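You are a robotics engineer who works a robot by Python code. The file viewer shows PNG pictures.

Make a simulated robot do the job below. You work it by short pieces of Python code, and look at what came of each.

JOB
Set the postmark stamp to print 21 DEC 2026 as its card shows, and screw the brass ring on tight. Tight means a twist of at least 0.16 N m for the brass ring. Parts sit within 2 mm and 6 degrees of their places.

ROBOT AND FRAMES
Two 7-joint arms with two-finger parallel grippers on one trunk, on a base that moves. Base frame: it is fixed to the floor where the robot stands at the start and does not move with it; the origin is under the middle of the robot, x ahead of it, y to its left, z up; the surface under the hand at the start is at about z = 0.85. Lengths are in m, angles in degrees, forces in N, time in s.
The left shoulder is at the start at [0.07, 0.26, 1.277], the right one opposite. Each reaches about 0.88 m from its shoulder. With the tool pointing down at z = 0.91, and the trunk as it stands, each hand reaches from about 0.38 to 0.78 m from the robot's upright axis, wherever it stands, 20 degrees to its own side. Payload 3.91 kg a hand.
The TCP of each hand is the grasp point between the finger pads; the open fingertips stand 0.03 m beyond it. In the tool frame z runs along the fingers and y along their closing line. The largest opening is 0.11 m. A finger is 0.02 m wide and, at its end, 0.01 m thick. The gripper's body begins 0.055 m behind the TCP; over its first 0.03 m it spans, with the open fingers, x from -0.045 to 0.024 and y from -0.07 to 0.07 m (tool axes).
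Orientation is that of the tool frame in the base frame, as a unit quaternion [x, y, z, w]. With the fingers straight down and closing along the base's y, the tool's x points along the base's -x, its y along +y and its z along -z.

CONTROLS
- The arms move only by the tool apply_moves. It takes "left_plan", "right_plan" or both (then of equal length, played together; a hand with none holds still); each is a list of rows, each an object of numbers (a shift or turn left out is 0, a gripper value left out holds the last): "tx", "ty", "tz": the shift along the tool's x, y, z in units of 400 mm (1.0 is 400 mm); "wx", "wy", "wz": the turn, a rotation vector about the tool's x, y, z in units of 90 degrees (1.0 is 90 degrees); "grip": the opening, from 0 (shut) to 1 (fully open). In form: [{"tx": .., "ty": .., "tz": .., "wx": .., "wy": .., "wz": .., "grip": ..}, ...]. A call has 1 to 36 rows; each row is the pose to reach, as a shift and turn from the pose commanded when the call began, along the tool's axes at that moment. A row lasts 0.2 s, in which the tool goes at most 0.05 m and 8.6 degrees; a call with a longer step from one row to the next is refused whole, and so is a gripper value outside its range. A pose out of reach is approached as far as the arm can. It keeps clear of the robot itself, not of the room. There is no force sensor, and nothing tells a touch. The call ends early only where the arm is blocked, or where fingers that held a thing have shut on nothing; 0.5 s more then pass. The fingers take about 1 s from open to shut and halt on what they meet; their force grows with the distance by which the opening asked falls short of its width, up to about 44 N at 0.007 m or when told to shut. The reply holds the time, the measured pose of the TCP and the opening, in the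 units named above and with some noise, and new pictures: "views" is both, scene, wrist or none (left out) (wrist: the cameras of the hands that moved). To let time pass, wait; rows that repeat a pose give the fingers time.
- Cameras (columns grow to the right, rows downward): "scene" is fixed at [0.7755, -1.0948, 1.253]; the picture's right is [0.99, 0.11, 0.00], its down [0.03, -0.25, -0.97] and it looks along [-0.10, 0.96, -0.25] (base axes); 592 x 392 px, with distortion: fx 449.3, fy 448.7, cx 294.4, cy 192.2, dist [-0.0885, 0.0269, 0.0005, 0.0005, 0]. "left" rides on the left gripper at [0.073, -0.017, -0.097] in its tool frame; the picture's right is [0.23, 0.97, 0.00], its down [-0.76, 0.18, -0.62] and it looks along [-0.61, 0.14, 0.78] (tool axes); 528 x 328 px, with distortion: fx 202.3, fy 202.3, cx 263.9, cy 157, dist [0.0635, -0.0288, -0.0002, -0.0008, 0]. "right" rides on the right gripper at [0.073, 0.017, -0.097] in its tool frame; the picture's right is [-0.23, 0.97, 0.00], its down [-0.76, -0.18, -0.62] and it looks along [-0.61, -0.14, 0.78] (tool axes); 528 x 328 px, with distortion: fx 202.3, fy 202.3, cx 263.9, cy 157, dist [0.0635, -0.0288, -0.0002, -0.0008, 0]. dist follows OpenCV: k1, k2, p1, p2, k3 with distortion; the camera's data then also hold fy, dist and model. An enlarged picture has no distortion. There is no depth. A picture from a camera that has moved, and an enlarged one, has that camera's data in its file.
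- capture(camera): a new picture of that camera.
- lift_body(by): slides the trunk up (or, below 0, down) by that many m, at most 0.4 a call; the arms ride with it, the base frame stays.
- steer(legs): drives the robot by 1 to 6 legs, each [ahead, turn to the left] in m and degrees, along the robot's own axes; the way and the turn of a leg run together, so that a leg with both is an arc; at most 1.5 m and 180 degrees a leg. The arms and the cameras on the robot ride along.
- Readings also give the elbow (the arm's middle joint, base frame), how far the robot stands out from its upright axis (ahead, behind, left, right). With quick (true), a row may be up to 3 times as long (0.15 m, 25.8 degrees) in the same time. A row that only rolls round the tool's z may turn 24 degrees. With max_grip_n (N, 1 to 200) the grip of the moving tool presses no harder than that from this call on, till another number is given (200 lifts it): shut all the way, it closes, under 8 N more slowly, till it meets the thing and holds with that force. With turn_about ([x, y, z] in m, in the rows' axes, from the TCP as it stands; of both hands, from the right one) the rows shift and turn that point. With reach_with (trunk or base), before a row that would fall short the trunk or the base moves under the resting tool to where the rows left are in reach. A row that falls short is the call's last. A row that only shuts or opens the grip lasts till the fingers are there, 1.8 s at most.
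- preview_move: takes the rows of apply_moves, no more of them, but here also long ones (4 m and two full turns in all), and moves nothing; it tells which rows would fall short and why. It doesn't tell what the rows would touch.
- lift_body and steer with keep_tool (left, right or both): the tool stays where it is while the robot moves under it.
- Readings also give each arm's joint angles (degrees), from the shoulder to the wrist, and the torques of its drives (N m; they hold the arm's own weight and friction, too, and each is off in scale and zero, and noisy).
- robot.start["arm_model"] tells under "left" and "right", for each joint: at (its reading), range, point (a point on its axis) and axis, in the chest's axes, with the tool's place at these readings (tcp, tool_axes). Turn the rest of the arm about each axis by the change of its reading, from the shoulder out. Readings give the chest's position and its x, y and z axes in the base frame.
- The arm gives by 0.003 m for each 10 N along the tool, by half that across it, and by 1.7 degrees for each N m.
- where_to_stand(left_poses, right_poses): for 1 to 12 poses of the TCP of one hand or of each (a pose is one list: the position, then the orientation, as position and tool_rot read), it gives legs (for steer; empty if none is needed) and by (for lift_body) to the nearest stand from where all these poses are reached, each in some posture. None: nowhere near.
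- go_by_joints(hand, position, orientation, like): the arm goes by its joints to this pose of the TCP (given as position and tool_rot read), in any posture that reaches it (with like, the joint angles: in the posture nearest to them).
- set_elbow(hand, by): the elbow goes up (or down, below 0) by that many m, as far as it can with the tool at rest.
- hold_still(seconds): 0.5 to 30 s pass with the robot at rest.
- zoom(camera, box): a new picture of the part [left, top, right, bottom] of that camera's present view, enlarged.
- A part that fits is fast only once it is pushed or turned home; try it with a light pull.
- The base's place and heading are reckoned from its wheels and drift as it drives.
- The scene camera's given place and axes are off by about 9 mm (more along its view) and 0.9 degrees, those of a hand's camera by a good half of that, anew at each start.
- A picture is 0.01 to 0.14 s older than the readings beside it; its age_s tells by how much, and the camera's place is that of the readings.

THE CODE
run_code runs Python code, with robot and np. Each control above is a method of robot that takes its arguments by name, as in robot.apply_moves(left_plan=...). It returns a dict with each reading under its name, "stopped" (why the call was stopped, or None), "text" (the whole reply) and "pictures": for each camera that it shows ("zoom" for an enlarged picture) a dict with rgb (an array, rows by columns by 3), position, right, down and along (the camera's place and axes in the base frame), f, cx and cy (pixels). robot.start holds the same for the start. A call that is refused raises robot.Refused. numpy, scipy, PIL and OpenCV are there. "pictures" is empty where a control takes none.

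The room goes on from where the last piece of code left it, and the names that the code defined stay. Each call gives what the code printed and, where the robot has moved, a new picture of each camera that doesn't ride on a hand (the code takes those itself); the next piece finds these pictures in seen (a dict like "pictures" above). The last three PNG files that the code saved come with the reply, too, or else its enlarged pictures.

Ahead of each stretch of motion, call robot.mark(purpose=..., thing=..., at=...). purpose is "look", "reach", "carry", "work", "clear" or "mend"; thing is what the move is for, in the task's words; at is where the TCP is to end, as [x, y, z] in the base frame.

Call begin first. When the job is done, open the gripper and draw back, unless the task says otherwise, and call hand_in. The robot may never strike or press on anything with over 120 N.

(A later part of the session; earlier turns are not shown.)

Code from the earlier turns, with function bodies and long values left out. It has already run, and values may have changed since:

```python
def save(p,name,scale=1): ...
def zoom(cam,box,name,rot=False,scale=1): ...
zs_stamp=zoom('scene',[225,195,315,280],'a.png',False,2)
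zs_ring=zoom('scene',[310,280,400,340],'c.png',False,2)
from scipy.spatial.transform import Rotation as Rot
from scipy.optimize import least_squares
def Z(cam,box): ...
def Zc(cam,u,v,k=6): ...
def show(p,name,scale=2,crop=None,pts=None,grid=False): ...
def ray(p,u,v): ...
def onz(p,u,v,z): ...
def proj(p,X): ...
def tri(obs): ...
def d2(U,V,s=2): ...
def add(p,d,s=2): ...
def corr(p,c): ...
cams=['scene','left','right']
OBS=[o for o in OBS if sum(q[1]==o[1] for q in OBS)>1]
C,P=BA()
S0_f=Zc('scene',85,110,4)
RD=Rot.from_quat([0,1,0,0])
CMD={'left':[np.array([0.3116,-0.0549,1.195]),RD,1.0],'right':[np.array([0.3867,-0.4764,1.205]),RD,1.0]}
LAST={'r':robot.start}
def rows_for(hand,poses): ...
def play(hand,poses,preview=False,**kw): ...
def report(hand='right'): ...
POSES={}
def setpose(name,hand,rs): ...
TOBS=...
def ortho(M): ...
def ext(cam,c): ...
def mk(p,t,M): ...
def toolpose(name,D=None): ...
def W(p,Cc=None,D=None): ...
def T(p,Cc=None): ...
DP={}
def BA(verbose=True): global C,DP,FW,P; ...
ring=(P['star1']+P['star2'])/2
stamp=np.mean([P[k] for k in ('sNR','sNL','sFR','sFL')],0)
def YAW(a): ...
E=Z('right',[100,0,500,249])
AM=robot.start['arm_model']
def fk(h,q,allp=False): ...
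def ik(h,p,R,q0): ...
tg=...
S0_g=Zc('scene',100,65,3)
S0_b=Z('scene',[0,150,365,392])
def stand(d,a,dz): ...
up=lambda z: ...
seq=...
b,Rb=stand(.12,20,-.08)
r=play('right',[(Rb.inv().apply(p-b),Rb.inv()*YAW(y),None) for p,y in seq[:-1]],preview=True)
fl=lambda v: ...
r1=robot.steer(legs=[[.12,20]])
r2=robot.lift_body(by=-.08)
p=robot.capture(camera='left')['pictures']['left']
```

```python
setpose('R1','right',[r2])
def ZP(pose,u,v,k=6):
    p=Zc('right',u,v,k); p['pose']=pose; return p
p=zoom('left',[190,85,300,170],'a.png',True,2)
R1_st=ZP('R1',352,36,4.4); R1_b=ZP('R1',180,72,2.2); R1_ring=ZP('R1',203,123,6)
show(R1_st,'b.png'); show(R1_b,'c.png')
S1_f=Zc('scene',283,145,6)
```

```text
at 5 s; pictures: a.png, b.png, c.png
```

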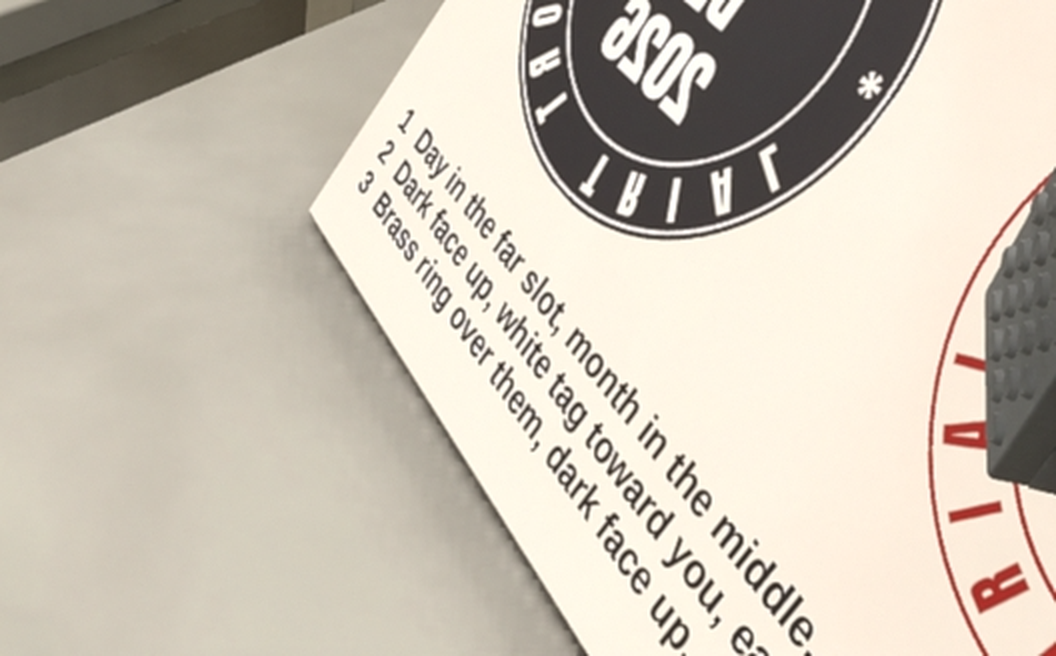

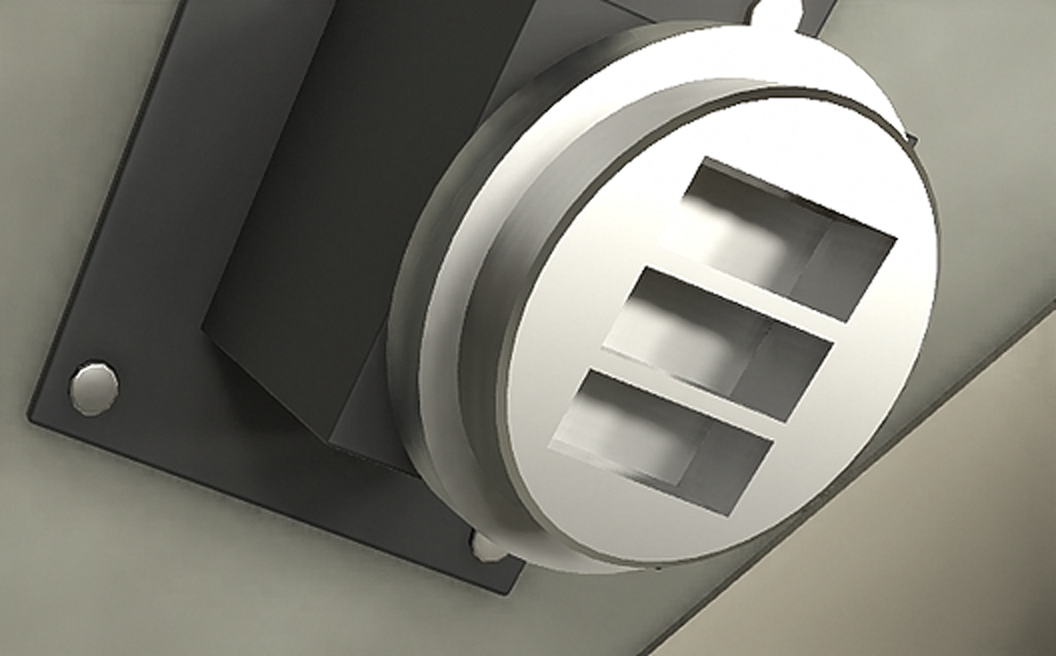

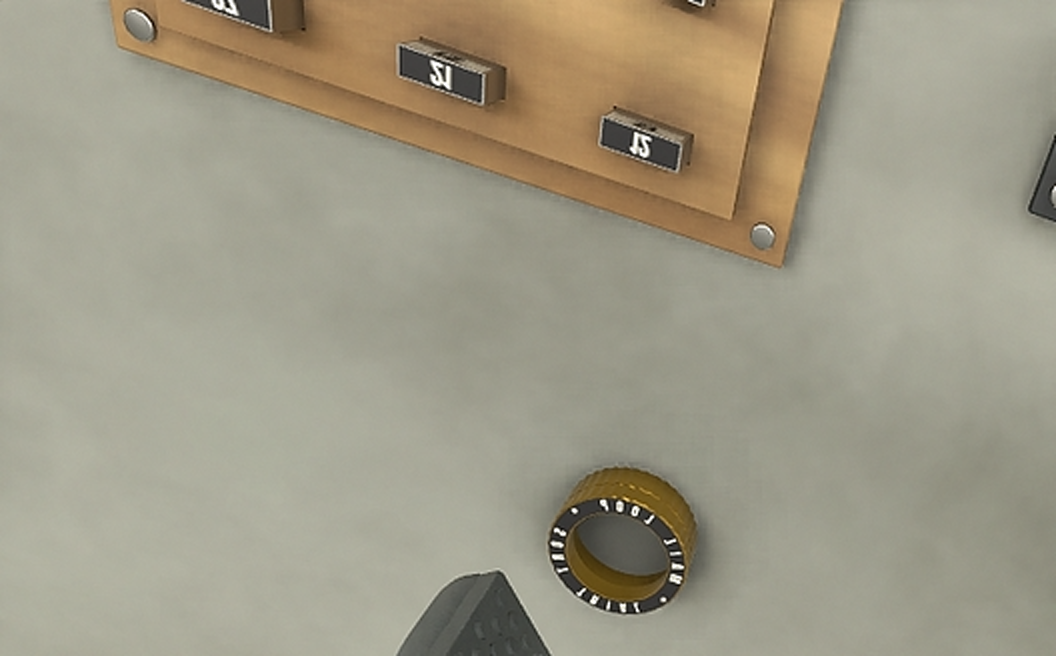

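```python
tp,tR=POSES['R1']
pts=[proj(W(S1_f),tp+tR.apply((x,y,.03))) for x in (-.0096,.0096) for y in (-.055,.055)]
show(S1_f,'a.png',pts=pts); show(R1_ring,'b.png')
```

```text
at 5 s; pictures: a.png, b.png
```

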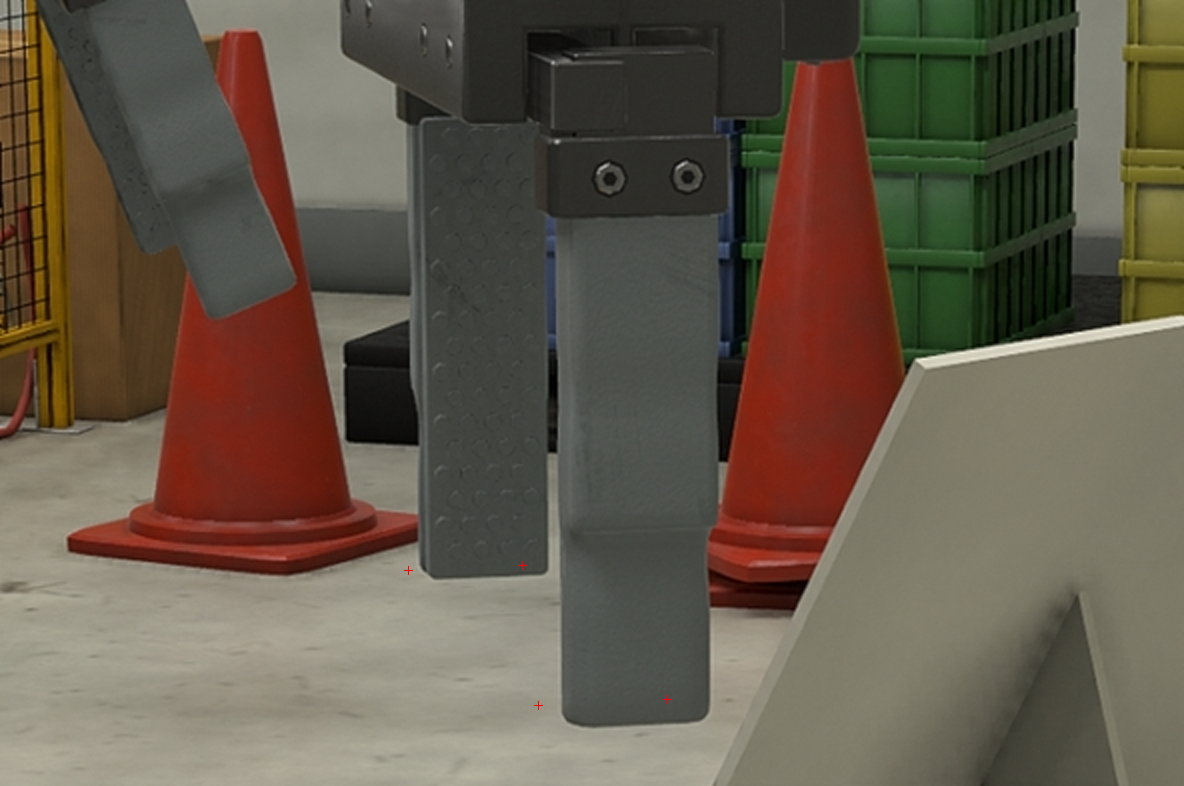

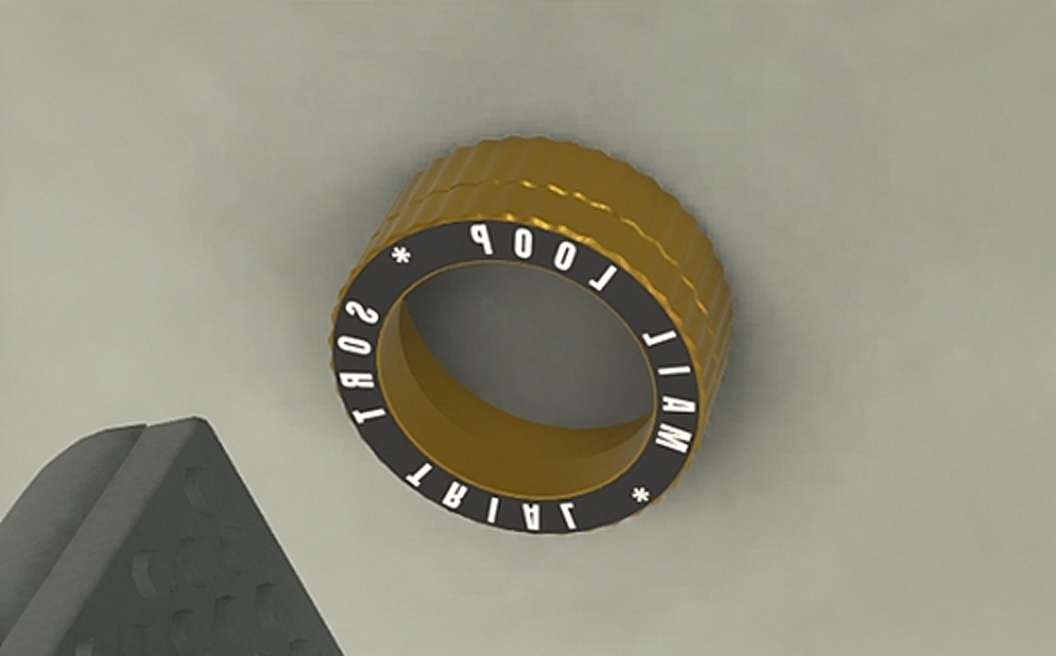

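```python
add(R1_st,dict(sNR=(705,155),sNL=(897,237),sFR=(547,448),sFL=(728,517),bFR=(95,389)))
add(R1_b,{'21':(442,74),'12':(641,145),'rFR':(138,25),'rFL':(763,236)})
add(R1_ring,dict(star1=(401,255.5),star2=(640.5,495)))
SOBS=[(S1_f,'R1',(1,.055),*d2(430,579)),(S1_f,'R1',(-1,.055),*d2(547,574)),(S0_f,'R0',(1,.055),*d2(752,550)),(S0_f,'R0',(-1,.055),*d2(841,553))]
PRE={'R0','L0','L1'}
def toolpose(name,D=None):
    tp,tR=POSES[name]; D=DP if D is None else D
    if name in D: tp,tR=tp+D[name][:3],Rot.from_rotvec(D[name][3:])*tR
    if name in PRE and 'odo' in D:
        o=D['odo']; Ro=Rot.from_rotvec([0,0,o[2]]); tp=Ro.apply(tp)+[o[0],o[1],0]; tR=Ro*tR
    return tp,tR
def BA(verbose=True,pv=True):
    global C,P,DP,FW,BAS
    names=sorted({o[1] for o in OBS}); names=[n for n in names if sum(o[1]==n for o in OBS)>1]
    obs=[o for o in OBS if o[1] in names]
    pn=sorted({o[0]['pose'] for o in obs if 'pose' in o[0]}|{o[1] for o in SOBS})
    X0=np.array([tri([(W(p),u,v) for p,k,u,v in obs if k==n])[0] for n in names])
    n0=22+6*len(pn)
    def un(x):
        D=dict(zip(pn,x[22:n0].reshape(-1,6))); D['odo']=x[19:22]
        return dict(zip(cams,x[:18].reshape(3,6))),D,dict(zip(names,x[n0:].reshape(-1,3))),x[18]
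    groups={}
    for p,k,u,v in obs: groups.setdefault(id(p),[p,[],[]]); groups[id(p)][1].append(k); groups[id(p)][2].append((u,v))
    def res(x):
        Cc,D,Pp,fw=un(x); out=[]
        for p,ks,uv in groups.values(): out+=list(((proj(W(p,Cc,D),np.array([Pp[k] for k in ks]))-uv)/0.5).ravel())
        for p,(sx,y),u,v in TOBS: out+=list((proj(T(p,Cc),[sx*fw,y,.03])-[u,v])/2.)
        for p,pose,(sx,y),u,v in SOBS:
            tp,tR=toolpose(pose,D); out+=list((proj(W(p,Cc),tp+tR.apply([sx*fw,y,.03]))-[u,v])/1.)
        out.append((fw-.01)/.0005); out+=list(D['odo']/[.004,.004,np.radians(.6)])
        for c in cams:
            s=1 if c=='scene' else .55
            out+=list(Cc[c][:3]/(np.array([.005,.005,.008])*s))+list(Cc[c][3:]/np.radians(.55*s))
        for k in pn: out+=list(D[k][:3]/.0005)+list(D[k][3:]/np.radians(.12))
        for grp in (['2026','2027','2025','FEB','NOV','DEC','27','21','12'],['sNR','sNL','sFR','sFL'],['bNR','bNL','bFR','bFL']):
            zs=np.array([Pp[g][2] for g in grp]); out+=list((zs-zs.mean())/.0001)
        return np.array(out)
    x0=np.r_[np.concatenate([C[c] for c in cams]),.01,np.zeros(3+6*len(pn)),X0.ravel()]
    s=least_squares(res,x0,x_scale=1e-3); BAS=s
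    C,DP,P,FW=un(s.x)
    if verbose:
        n=2*len(obs)
        print('rms',np.sqrt(np.mean(s.fun[:n]**2))*.5,'max',np.abs(s.fun[:n]).max()*.5,'finger res',(s.fun[n:n+2*len(TOBS)+2*len(SOBS)]).round(1),'fw',FW,'odo',DP['odo'])
        for c in cams: print(c,(C[c][:3]*1e3).round(1),np.degrees(C[c][3:]).round(2),ext(c,C[c])[0].round(4))
        for k in pn: print(k,(DP[k][:3]*1e3).round(2),np.degrees(DP[k][3:]).round(2))
        if pv: print({n:P[n].round(4).tolist() for n in names})
BA()
for a,b in (('2026','2025'),('27','12'),('2026','27'),('2025','12'),('sNR','sNL'),('sNR','sFR'),('sFR','sFL'),('sNL','sFL')):
    d=P[b]-P[a]; print(a,b,np.linalg.norm(d).round(4),np.degrees(np.arctan2(d[1],d[0])).round(2))
ring=(P['star1']+P['star2'])/2; stamp=np.mean([P[k] for k in ('sNR','sNL','sFR','sFL')],0)
TH=np.degrees(np.arctan2(*(P['2025']-P['2026']+P['12']-P['27'])[1::-1]))-90; RB=Rot.from_euler('z',TH,degrees=True); print(TH,stamp,ring)
for uv in [(705,155),(897,237),(846,323),(646,266),(834,343),(785,423),(600,349),(591,368),(774,441),(728,517),(547,448)]:
    print(uv,(RB.inv().apply(onz(W(R1_st),*d2(*uv),stamp[2])-stamp)*1e3).round(2))
for uv in [(401,44),(486,70),(483,105),(396,77)]:
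    print(uv,(RB.inv().apply(onz(W(R1_b),*d2(*uv),P['21'][2])-P['21'])*1e3).round(2))
```

```text
rms 0.2731963675228849 max 1.152828714246425 finger res [ 0.9 -0.6  0.9 -0.5 -1.1 -0.4 -0.6  0.6  0.1  0.2  0.  -0.   0.4 -0.6
 -0.7 -1.6] fw 0.009697925921356338 odo [-0.00064173 -0.00093407  0.00342848]
scene [-3.8 -2.7  8.2] [-0.21 -1.   -0.11] [ 0.7708 -1.0867  1.2536]
left [-3.9 -4.9 -4.1] [-0.11 -0.08  0.3 ] [ 0.0784 -0.0223 -0.0971]
right [4.7 1.  6.1] [ 0.03 -0.1   0.05] [ 0.0674  0.0206 -0.0929]
L0 [ 0.07 -0.32 -0.15] [ 0.16 -0.02  0.02]
L1 [-0.21  0.16  0.01] [-0.09 -0.01 -0.1 ]
R0 [ 0.13  0.15 -0.82] [-0.04  0.02  0.01]
R1 [ 0.05 -0.02  0.94] [-0.08 -0.02 -0.04]
{'12': [0.6275, -0.3724, 0.8871], '2025': [0.5398, -0.3557, 0.8872], '2026': [0.5172, -0.4727, 0.8872], '2027': [0.5287, -0.4141, 0.8872], '21': [0.6162, -0.4308, 0.8871], '27': [0.6051, -0.4895, 0.8871], 'DEC': [0.5836, -0.3642, 0.8872], 'FEB': [0.5613, -0.481, 0.8872], 'NOV': [0.5725, -0.4226, 0.8872], 'bFL': [0.6453, -0.1526, 0.858], 'bFR': [0.63, -0.2328, 0.858], 'bNL': [0.5654, -0.1372, 0.858], 'bNR': [0.5501, -0.2174, 0.858], 'cNL': [0.5765, -0.1541, 0.9455], 'cNR': [0.5669, -0.2059, 0.9454], 'cardB': [0.7184, -0.1525, 0.8535], 'cardT': [0.6841, -0.1282, 1.1142], 'rFL': [0.655, -0.3361, 0.8614], 'rFR': [0.6177, -0.5334, 0.861], 'rNR': [0.4893, -0.5087, 0.8611], 'sFL': [0.6151, -0.1752, 0.9795], 'sFR': [0.6104, -0.2003, 0.9795], 'sNL': [0.5851, -0.1698, 0.9796], 'sNR': [0.5804, -0.1946, 0.9795], 'star1': [0.7637, -0.4074, 0.8792], 'star2': [0.8029, -0.3728, 0.8791]}
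2026 2025 0.1191 79.08
27 12 0.1192 79.17
2026 27 0.0895 -10.83
2025 12 0.0893 -10.77
sNR sNL 0.0253 79.29
sNR sFR 0.0305 -10.75
sFR sFL 0.0255 79.52
sNL sFL 0.0304 -10.4
-10.871381430523229 [ 0.59777132 -0.18497231  0.97952528] [ 0.78329333 -0.39011038  0.87910969]
(705, 155) [-15.24 -12.66   0.  ]
(897, 237) [-15.31  12.5    0.  ]
(846, 323) [-6.51 12.65  0.  ]
(646, 266) [ -4.31 -12.56   0.  ]
(834, 343) [-4.4  12.67  0.  ]
(785, 423) [ 4.37 12.64  0.  ]
(600, 349) [  4.41 -12.69   0.  ]
(591, 368) [  6.41 -12.55   0.  ]
(774, 441) [ 6.4  12.63  0.  ]
(728, 517) [15.22 12.67  0.  ]
(547, 448) [ 15.33 -12.65   0.  ]
(401, 44) [ -4.19 -11.49   0.  ]
(486, 70) [-5.27 12.63  0.  ]
(483, 105) [ 4.2  12.14  0.  ]
(396, 77) [  4.82 -13.02   0.  ]
at 5 s; pictures: none, as the robot has not moved
```

```python
from scipy.interpolate import PchipInterpolator
def yaw_of(R):
    M=(R*RD.inv()).as_matrix(); return np.degrees(np.arctan2(M[1,0]-M[0,1],M[0,0]+M[1,1]))%360
def path(wps,R1=None,g1=None,vmax=.035,wmax=8.0,blend=.02,gspan=(0,.7),nmin=2,hand='right'):
    p0,R0,g0=CMD[hand]; R1=R0 if R1 is None else R1
    pts=[p0]+[np.array(w,float) for w in wps]; dense=[pts[0]]
    for i in range(1,len(pts)-1):
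        a,b,c=pts[i-1],pts[i],pts[i+1]; la,lc=np.linalg.norm(b-a),np.linalg.norm(c-b)
        bl=blend[i-1] if isinstance(blend,(list,tuple)) else blend
        s=b+(a-b)/la*min(bl,la*.5); e=b+(c-b)/lc*min(bl,lc*.5)
        for t in np.linspace(0,1,15): dense.append((1-t)**2*s+2*t*(1-t)*b+t*t*e)
    dense.append(pts[-1]); dense=np.array(dense)
    L=np.r_[0,np.cumsum(np.linalg.norm(np.diff(dense,axis=0),axis=1)+1e-9)]
    rv=(R1*R0.inv()).as_rotvec(); ang=np.degrees(np.linalg.norm(rv))
    for n in range(nmin,37):
        v=np.array([min(1,(i+1)/3,(n-i)/4) for i in range(n)]); v/=v.sum()
        if v.max()*L[-1]<=vmax and v.max()*ang<=wmax: break
    out=[]
    for i,s in enumerate(np.cumsum(v)):
        p=np.array([np.interp(s*L[-1],L,dense[:,k]) for k in range(3)])
        g=None
        if g1 is not None:
            u=np.clip(((i+1)/n-gspan[0])/(gspan[1]-gspan[0]),0,1); g=float(g0+(g1-g0)*u)
        out.append((p,Rot.from_rotvec(rv*s)*R0,g))
    out[-1]=(pts[-1],R1,out[-1][2]); return out
CMD['right']=[np.array([0.6436,-0.2957,1.1245]),YAW(20.1),1.0]
RS=YAW(180+TH); FWD=RB.apply([1,0,0]); LFT=RB.apply([0,1,0])
tgt=P['21']-.005*FWD; tgt[2]=.929
ps=path([tgt+[0.004,0.015,.06],tgt],RS,.042/.11,blend=.05); print(len(ps))
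r=play('right',ps,preview=True); assert 'every row' in r['text']
robot.mark(purpose='reach',thing='day type 21',at=fl(tgt))
r=play('right',ps,views='wrist'); setpose('R2','right',[r]); save(r['pictures']['right'],'a.png',2)
```

```text
22
every row is in reach
t 9.8 stopped None pos [ 0.6128 -0.4287  0.928 ] err mm [ 1.5  1.1 -1. ] rot err [ 0.09 -0.24  0.2 ] gap 0.0407
  q [-3.5, 109.8, -22.2, 115.1, -58.5, 7.4, -35.2] tau [7.09, 13.17, 7.49, -1.04, -0.01, -0.21, 0.34] chest [0.1166, 0.02, 1.1968]
at 10 s; pictures: scene, a.png
```

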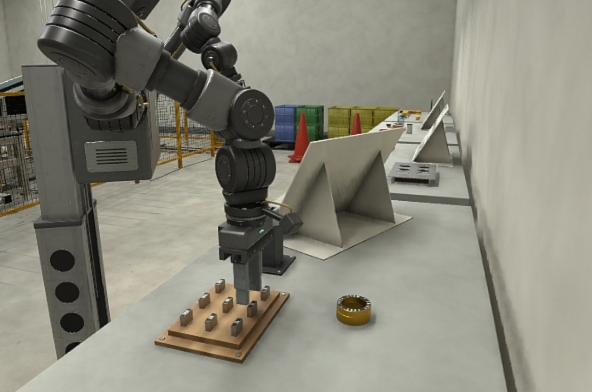

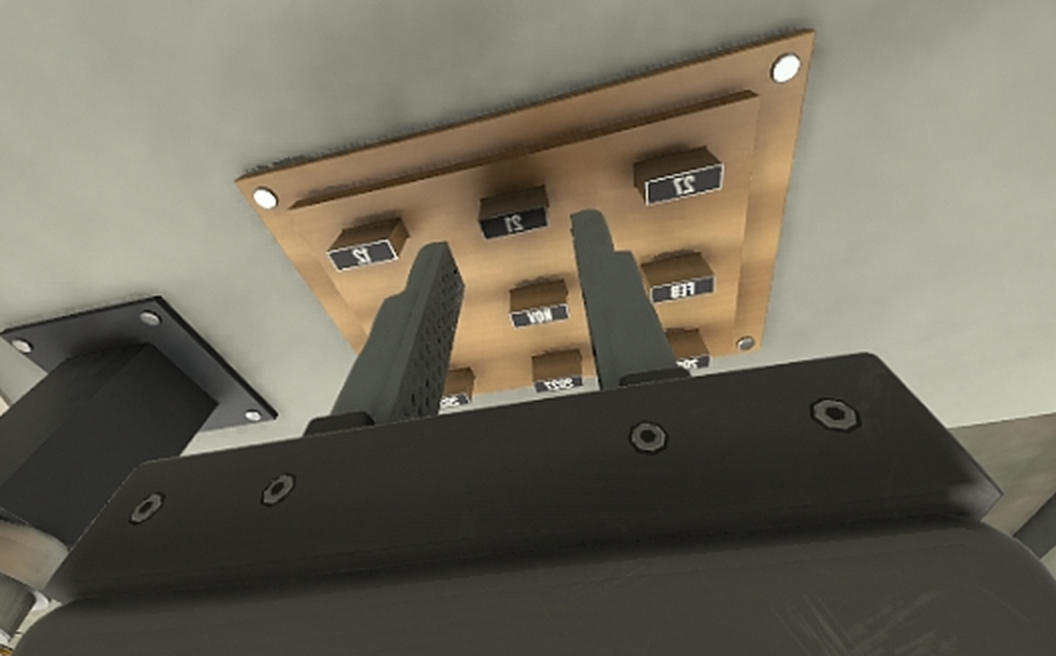

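```python
R2_a=ZP('R2',258,124,5); R2_b=ZP('R2',262,105,1.75); S2=Zc('scene',240,305,6)
show(R2_a,'a.png');show(R2_b,'b.png');show(S2,'c.png')
```

```text
at 10 s; pictures: a.png, b.png, c.png
```

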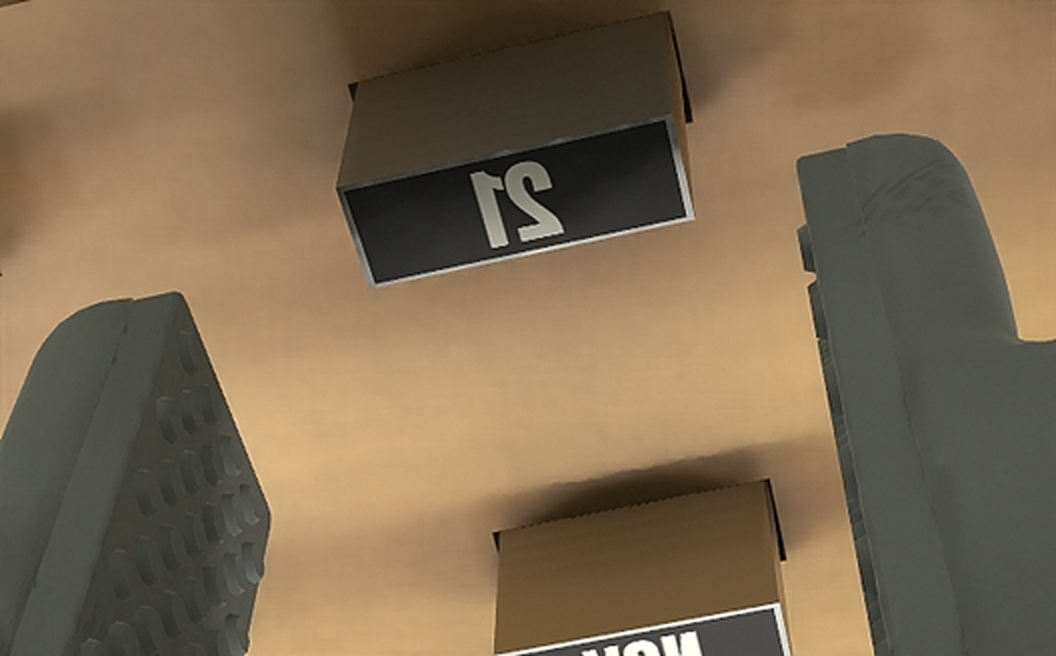

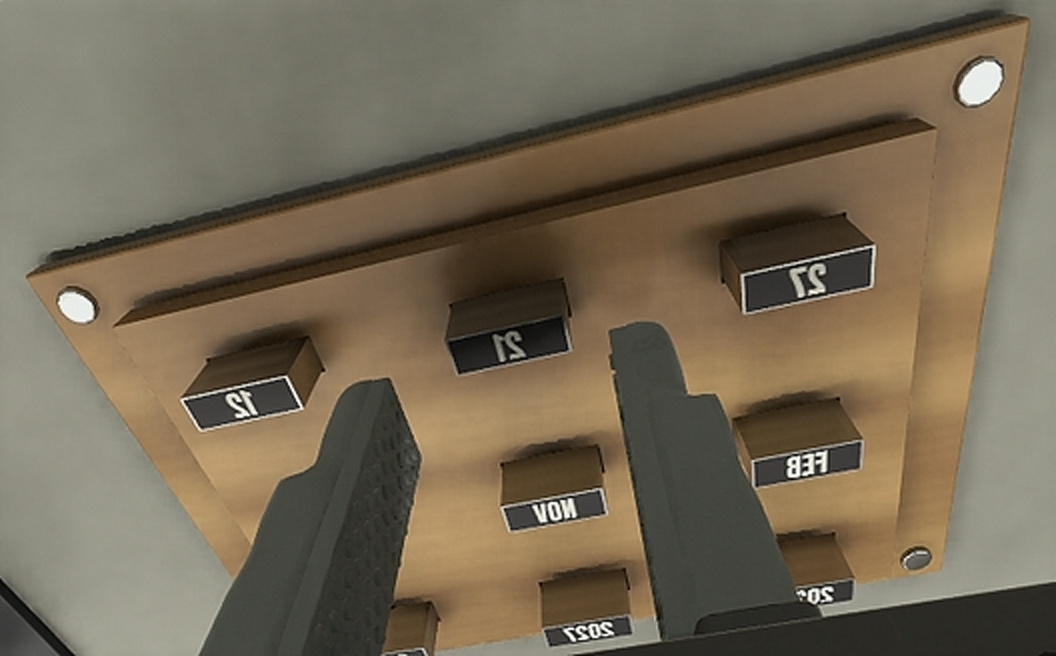

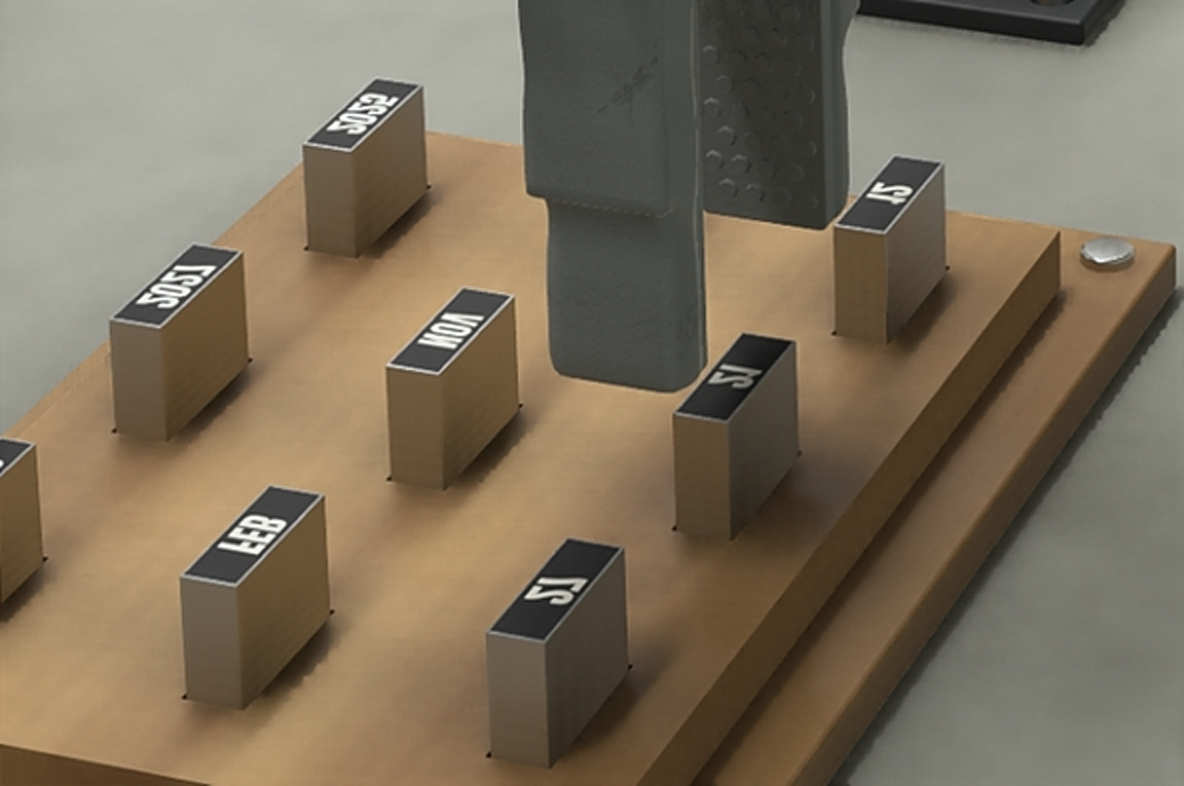

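```python
def ctr(*q):
    a,b,c,d=[np.array([*x,1.]) for x in q]; X=np.cross(np.cross(a,c),np.cross(b,d)); return tuple(X[:2]/X[2])
c21=[(336,190),(672,114),(695,219),(370,288)]
add(R2_a,{'21':ctr(*c21)})
add(R2_b,{'12':ctr((181,401),(288,374),(304,408),(200,432)),'27':ctr((740,274),(875,245),(874,286),(745,315)),'NOV':ctr((503,506),(603,488),(607,514),(509,531)),'FEB':ctr((751,460),(863,439),(859,469),(753,488)),'rFL':(76,306),'rFR':(980,82),'rNR':(916,560)})
add(S2,{'21':ctr((672,413),(742,333),(797,340),(730,421)),'rFL':(1107,251)})
g=.0407/2
TOBS+=[(R2_a,(1,-g),*d2(181,290)),(R2_a,(-1,-g),*d2(272,519)),(R2_a,(1,g),*d2(796,157))]
SOBS+=[(S2,'R2',(1,-g),*d2(826,231))]
BA()
ring=(P['star1']+P['star2'])/2; stamp=np.mean([P[k] for k in ('sNR','sNL','sFR','sFL')],0)
TH=np.degrees(np.arctan2(*(P['2025']-P['2026']+P['12']-P['27'])[1::-1]))-90; print(TH,stamp,ring,np.linalg.norm(P['12']-P['27']))
tp,tR=toolpose('R2'); print('21 in tool',tR.inv().apply(P['21']-tp)*1e3,'yaw',yaw_of(tR))
for uv in c21: print((tR.inv().apply(onz(W(R2_a),*d2(*uv),P['21'][2])-tp)*1e3).round(2))
# rack surface height from the vertical edge of 21 in the scene view
X=onz(W(S2),*d2(730,421),P['21'][2])
for h in (.017,.018,.019,.02): print(h,proj(W(S2),X-up(h))*2+.5)
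```

```text
rms 0.2986036503749206 max 1.130517480340984 finger res [ 0.4 -0.3  0.5 -0.1 -1.6 -0.2 -1.2  0.8  2.2 -1.2  2.3 -0.8 -3.  -0.
 -0.2 -0.4 -0.3 -0.5  0.3 -0.8 -1.  -1.7 -0.7 -0.3] fw 0.009709519177143395 odo [-0.0015861  -0.00195184  0.00439588]
scene [-2.1 -1.2  5.8] [-0.16 -1.08 -0.18] [ 0.7728 -1.0892  1.2527]
left [-2.9 -5.3 -4.8] [-0.16  0.04  0.33] [ 0.0793 -0.0214 -0.0975]
right [4.2 0.9 6. ] [-0.03  0.12  0.12] [ 0.0678  0.0201 -0.0928]
L0 [-0.06 -0.34 -0.21] [ 0.16 -0.01  0.05]
L1 [-0.14  0.21  0.1 ] [-0.07 -0.03 -0.11]
R0 [ 0.17  0.1  -1.39] [-0.14  0.11 -0.01]
R1 [0.15 0.24 0.53] [-0.13 -0.02  0.  ]
R2 [-0.11 -0.23  0.96] [-0.13  0.16 -0.07]
{'12': [0.6279, -0.3718, 0.8853], '2025': [0.5398, -0.3553, 0.8854], '2026': [0.5174, -0.4726, 0.8853], '2027': [0.5288, -0.4139, 0.8853], '21': [0.6167, -0.4303, 0.8853], '27': [0.6057, -0.4894, 0.8853], 'DEC': [0.5839, -0.3636, 0.8854], 'FEB': [0.5617, -0.4809, 0.8853], 'NOV': [0.5729, -0.4223, 0.8853], 'bFL': [0.6455, -0.151, 0.8563], 'bFR': [0.6302, -0.2315, 0.8563], 'bNL': [0.5652, -0.1357, 0.8563], 'bNR': [0.5499, -0.2163, 0.8564], 'cNL': [0.5763, -0.1529, 0.9442], 'cNR': [0.5668, -0.2049, 0.944], 'cardB': [0.7189, -0.1508, 0.8519], 'cardT': [0.6842, -0.127, 1.1137], 'rFL': [0.656, -0.3355, 0.8589], 'rFR': [0.6187, -0.5335, 0.8584], 'rNR': [0.4896, -0.5089, 0.8587], 'sFL': [0.6151, -0.1741, 0.9784], 'sFR': [0.6105, -0.1993, 0.9783], 'sNL': [0.585, -0.1686, 0.9784], 'sNR': [0.5803, -0.1936, 0.9784], 'star1': [0.7647, -0.4066, 0.8773], 'star2': [0.8041, -0.3718, 0.8773]}
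-10.763006884174331 [ 0.5977211  -0.18390421  0.97836866] [ 0.7843905  -0.38918394  0.87732304] 0.11975545429478196
21 in tool [ 4.12405934  0.55701583 43.64197778] yaw 169.26048575364288
[  8.15 -11.84  43.64]
[ 8.3  13.15 43.65]
[-0.06 13.17 43.64]
[ -0.05 -11.74  43.63]
0.017 [733.09785398 529.34226828]
0.018 [733.27896125 535.67619271]
0.019 [733.45994495 542.00579531]
0.02 [733.6408052  548.33108052]
at 10 s; pictures: none, as the robot has not moved
```

```python
RB=Rot.from_euler('z',TH,degrees=True); FWD=RB.apply([1,0,0]); LFT=RB.apply([0,1,0])
def onplane(p,u,v,X0,n):
    o,d=ray(p,u,v); return o+d*((X0-o)@n)/(d@n)
B=lambda X:(RB.inv().apply(X-stamp)*1e3).round(2)
for uv in [(773,320),(735,390),(709,420),(680,475),(832,222),(795,292)]:
    print(B(onplane(W(R1_st),*d2(*uv),stamp+.01268*LFT,LFT)))
def circ(c,r,n=48): return np.array([c+[r*np.cos(a),r*np.sin(a),0] for a in np.linspace(0,2*np.pi,n,endpoint=False)])
q=W(zs_stamp); dist=(stamp-q['position'])@q['along']; print('neck d',(672-461)/2/q['f']*dist,'collar d',(694-441)/2/q['f']*dist)
dv=q['position']-stamp; dv[2]=0; dv/=np.linalg.norm(dv)
print('neck base',B(onplane(q,*d2(566,221),stamp+.0234*dv,dv)),'collar top',B(onplane(q,*d2(566,227),stamp+.028*dv,dv)),'collar bottom',B(onplane(q,*d2(566,298),stamp+.028*dv,dv)))
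q=W(zs_ring); dist=(ring-q['position'])@q['along']; print('ring d',(795-353)/2/q['f']*dist,'hole',(735-413)/2/q['f']*dist)
dv=q['position']-ring; dv[2]=0; dv/=np.linalg.norm(dv)
for v in (410,488,598): print(onplane(q,*d2(575,v),ring+.0315*dv,dv))
print('inner step',onplane(q,*d2(565,293),ring-.0232*dv,dv))
```

```text
[ -4.34  12.68 -15.86]
[  3.6   12.68 -15.15]
[  7.55  12.68 -17.11]
[ 14.12  12.68 -16.34]
[-15.12  12.68 -15.54]
[ -7.65  12.68 -14.62]
neck d 0.049127794910400174 collar d 0.05890678726223338
neck base [  8.41 -21.84 -16.5 ] collar top [ 10.09 -26.12 -16.44] collar bottom [  9.83 -26.23 -33.45]
ring d 0.05920962891172488 hole 0.04313461653750093
[ 0.78576169 -0.42071108  0.87741003]
[ 0.78611467 -0.42071695  0.86625549]
[ 0.78661699 -0.42072529  0.8503818 ]
inner step [ 0.78488887 -0.36598902  0.86453242]
at 10 s; pictures: none, as the robot has not moved
```

```python
p0,R0,_=CMD['right']
tgt=p0+R0.apply([-.0009,.0006,.0221])
ps=path([tgt],vmax=.011)
robot.mark(purpose='reach',thing='day type 21',at=fl(tgt))
r=play('right',ps+[(tgt,R0,0.0)],max_grip_n=25); setpose('R3','right',[r])
R3_a=ZP('R3',262,130,5); S3=Zc('scene',240,305,6)
show(R3_a,'a.png');show(S3,'b.png')
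```

```text
t 12.3 stopped None pos [ 0.611  -0.4292  0.9069] err mm [0.7 1.  0. ] rot err [-0.   -0.   -0.15] gap 0.0238
  q [-6.2, 106.9, -21.2, 114.0, -58.2, 4.7, -35.8] tau [7.31, 13.24, 6.96, -0.94, 0.02, -0.01, 0.3] chest [0.1164, 0.02, 1.1968]
at 12 s; pictures: scene, a.png, b.png
```

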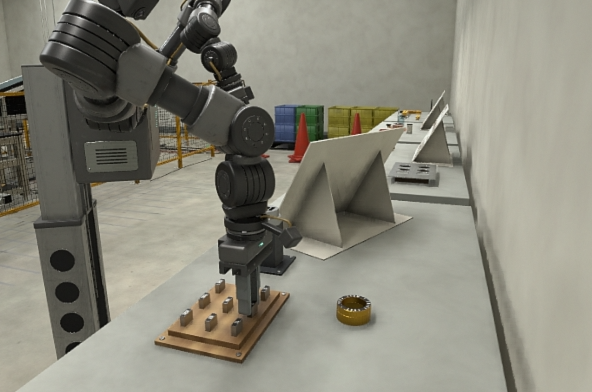

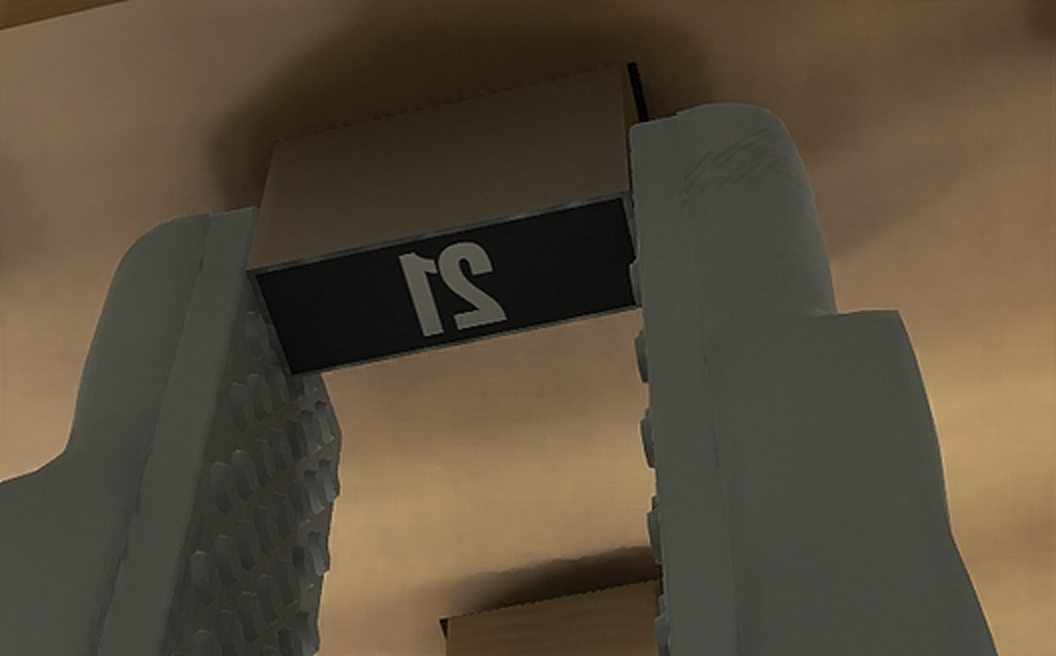

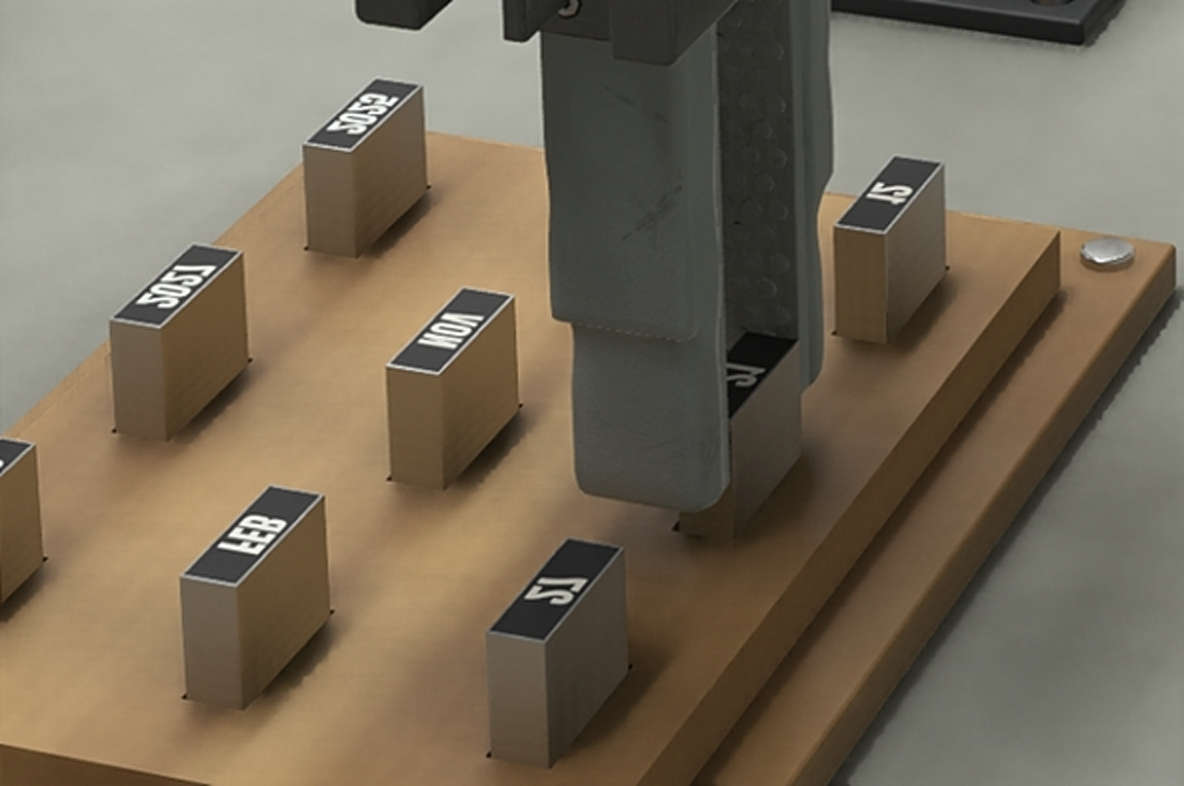

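```python
OFF=np.array([.001,.001,0])
p0,R0,_=CMD['right']
tgt=stamp+(.0108-.005)*FWD-OFF; tgt[2]=1.034
ps=path([p0+up(.06),np.array([tgt[0],-.29,1.055]),np.array([*tgt[:2],1.055]),tgt],vmax=.035,blend=[.03,.06,.02])
ps=[(p0+up(.005),R0,None)]+ps
print(np.array([p for p,_,_ in ps]).round(3))
r=play('right',ps,preview=True); assert 'every row' in r['text']
robot.mark(purpose='carry',thing='day type 21',at=fl(tgt))
r=play('right',ps,views='wrist'); setpose('R4','right',[r]); save(r['pictures']['right'],'a.png',2)
R4_a=ZP('R4',258,120,4.5); S4=Zc('scene',268,205,6)
show(R4_a,'b.png');show(S4,'c.png')
```

```text
[[ 0.61  -0.43   0.912]
 [ 0.61  -0.43   0.918]
 [ 0.61  -0.43   0.939]
 [ 0.61  -0.42   0.969]
 [ 0.608 -0.395  0.989]
 [ 0.607 -0.368  1.006]
 [ 0.605 -0.341  1.023]
 [ 0.604 -0.313  1.038]
 [ 0.603 -0.282  1.049]
 [ 0.602 -0.251  1.054]
 [ 0.602 -0.219  1.055]
 [ 0.602 -0.194  1.054]
 [ 0.602 -0.186  1.042]
 [ 0.602 -0.186  1.034]]
every row is in reach
t 15.6 stopped None pos [ 0.6022 -0.1853  1.0331] err mm [-0.2  0.7 -0.9] rot err [ 0.11 -0.01 -0.15] gap 0.024
  q [-32.8, 135.3, 28.8, 134.3, -54.6, 17.1, 14.9] tau [12.36, 6.14, 6.11, -2.65, -0.13, -0.08, 0.3] chest [0.1164, 0.0202, 1.1973]
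at 16 s; pictures: scene, a.png, b.png, c.png
```

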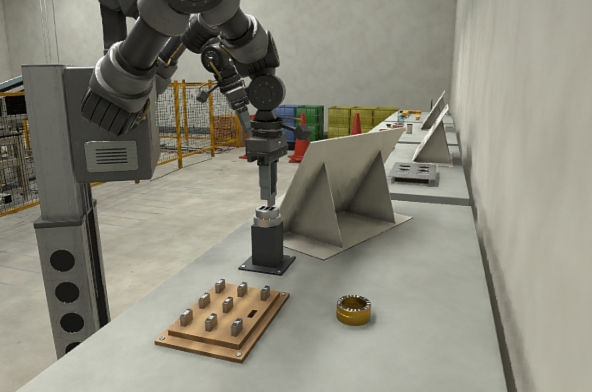

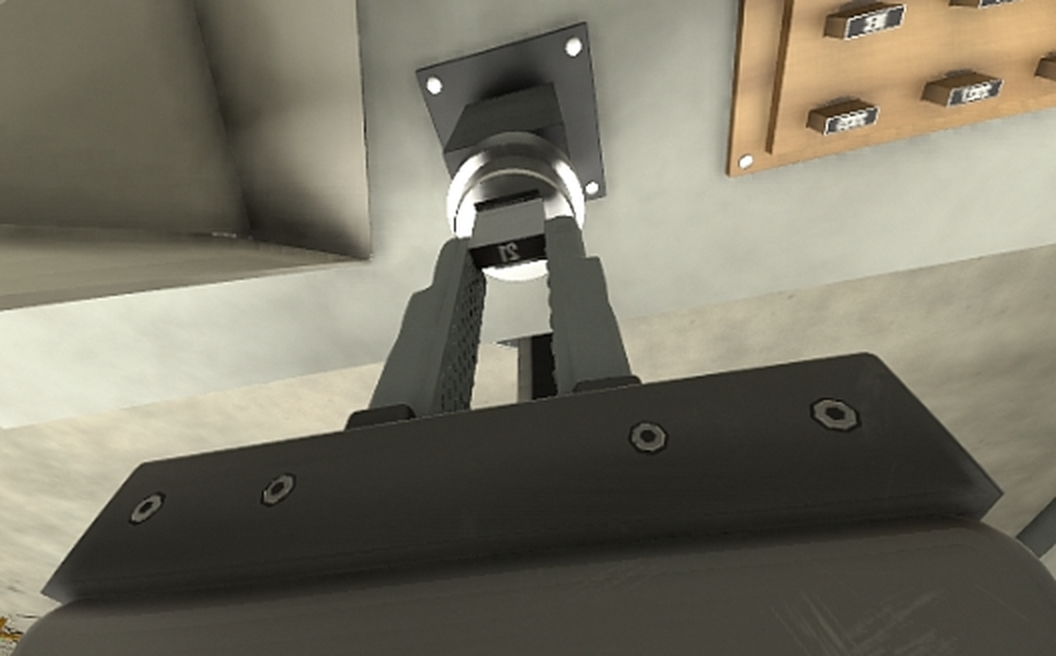

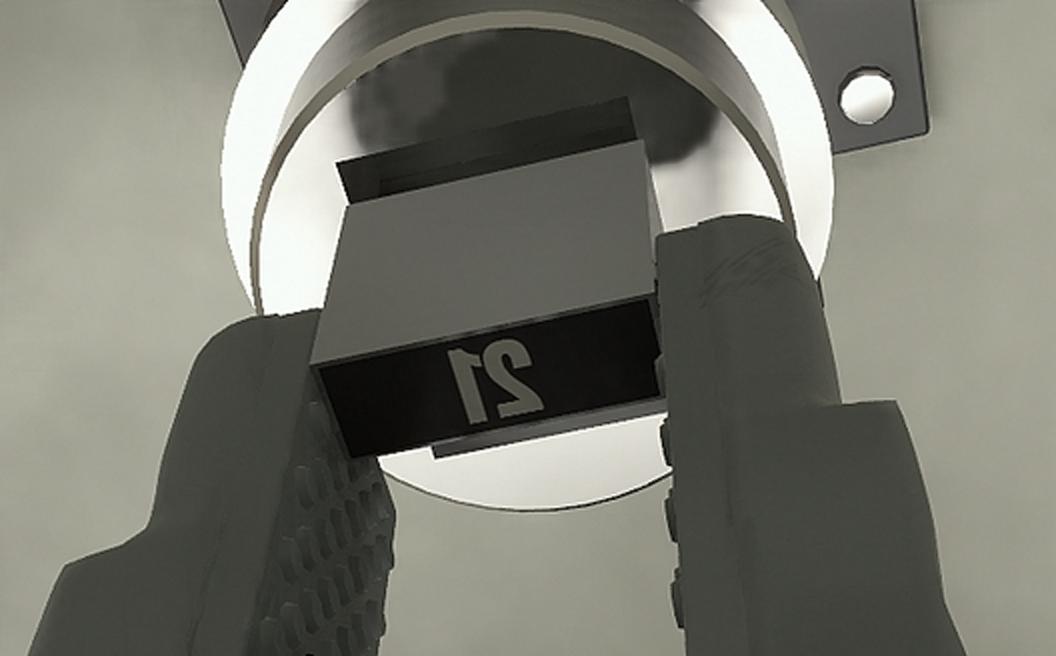

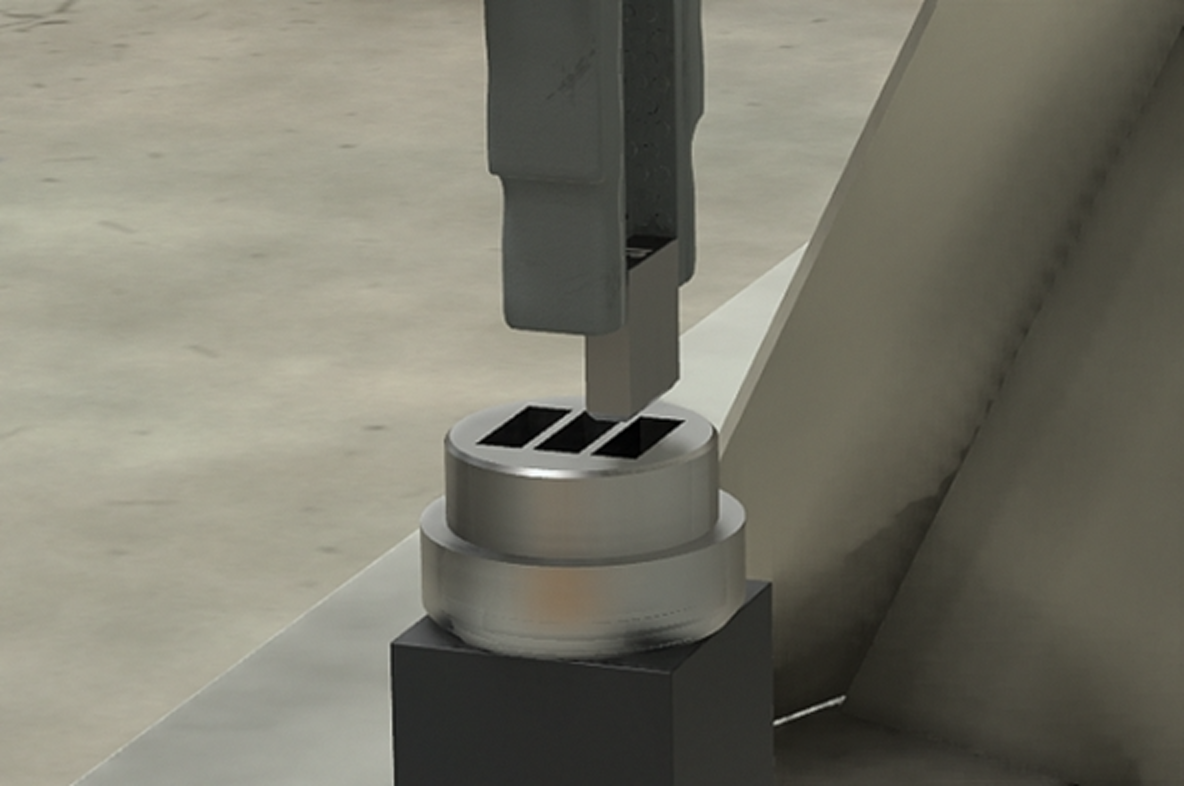

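```python
R4_b=ZP('R4',330,62,2); show(R4_b,'a.png'); show(S4,'b.png',6,crop=(225,105,385,245))
add(R4_a,dict(sFL=(336,163),sFR=(628,96),sNL=(435,459),bNR=(868,98)))
add(S4,dict(sNR=(476,444),sNL=(524,405),sFR=(636,460),sFL=(686,419)))
BA(pv=False)
stamp=np.mean([P[k] for k in ('sNR','sNL','sFR','sFL')],0); print(stamp)
for k in ('sNR','sNL','sFR','sFL'): print(k,B(P[k]))
for n,a,b in (('lowL',(347,206),(680,379)),('lowR',(644,139),(633,411)),('topL',(309,365),(677,239)),('topR',(655,292),(629,270))):
    X,e=tri([(W(R4_a),*d2(*a)),(W(S4),*d2(*b))]); print(n,B(X),np.round(np.array(e)*1e3,2))
```

```text
rms 0.32769878909996847 max 1.7940749839498267 finger res [ 0.6 -0.4  0.6 -0.3 -1.8 -0.  -1.4  0.9  2.3 -1.3  2.3 -0.9 -3.1  0.
 -0.2 -0.6 -0.3 -0.7  0.2 -0.8 -1.  -1.7 -0.6 -0.4] fw 0.009719862828793144 odo [-0.00169217 -0.00135845  0.00366764]
scene [-2.8 -1.5  5.2] [-0.18 -1.04 -0.19] [ 0.7722 -1.0897  1.2531]
left [-2.4 -5.4 -4.9] [-0.17  0.04  0.31] [ 0.0796 -0.021  -0.0975]
right [4.2 0.8 5.8] [-0.05  0.14  0.1 ] [ 0.0679  0.0202 -0.093 ]
L0 [-0.08 -0.35 -0.22] [ 0.16 -0.01  0.05]
L1 [-0.13  0.23  0.12] [-0.07 -0.03 -0.11]
R0 [ 0.18  0.1  -1.4 ] [-0.15  0.12 -0.03]
R1 [0.09 0.45 0.51] [-0.11 -0.   -0.04]
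R2 [-0.22 -0.05  0.75] [-0.13  0.16 -0.11]
R4 [ 0.19 -0.4   0.23] [0.02 0.02 0.13]
[ 0.59766175 -0.1834285   0.97811556]
sNR [-15.27 -12.78  -0.02]
sNL [-15.41  12.68   0.04]
sFR [ 15.39 -12.75  -0.05]
sFL [15.29 12.86  0.03]
lowL [14.9  11.18  8.2 ] [0.17 0.17]
lowR [ 15.34 -13.79   9.19] [0.15 0.15]
topL [14.77 11.28 34.34] [0.04 0.04]
topR [ 15.08 -13.79  34.94] [0.05 0.05]
at 16 s; pictures: a.png, b.png
```

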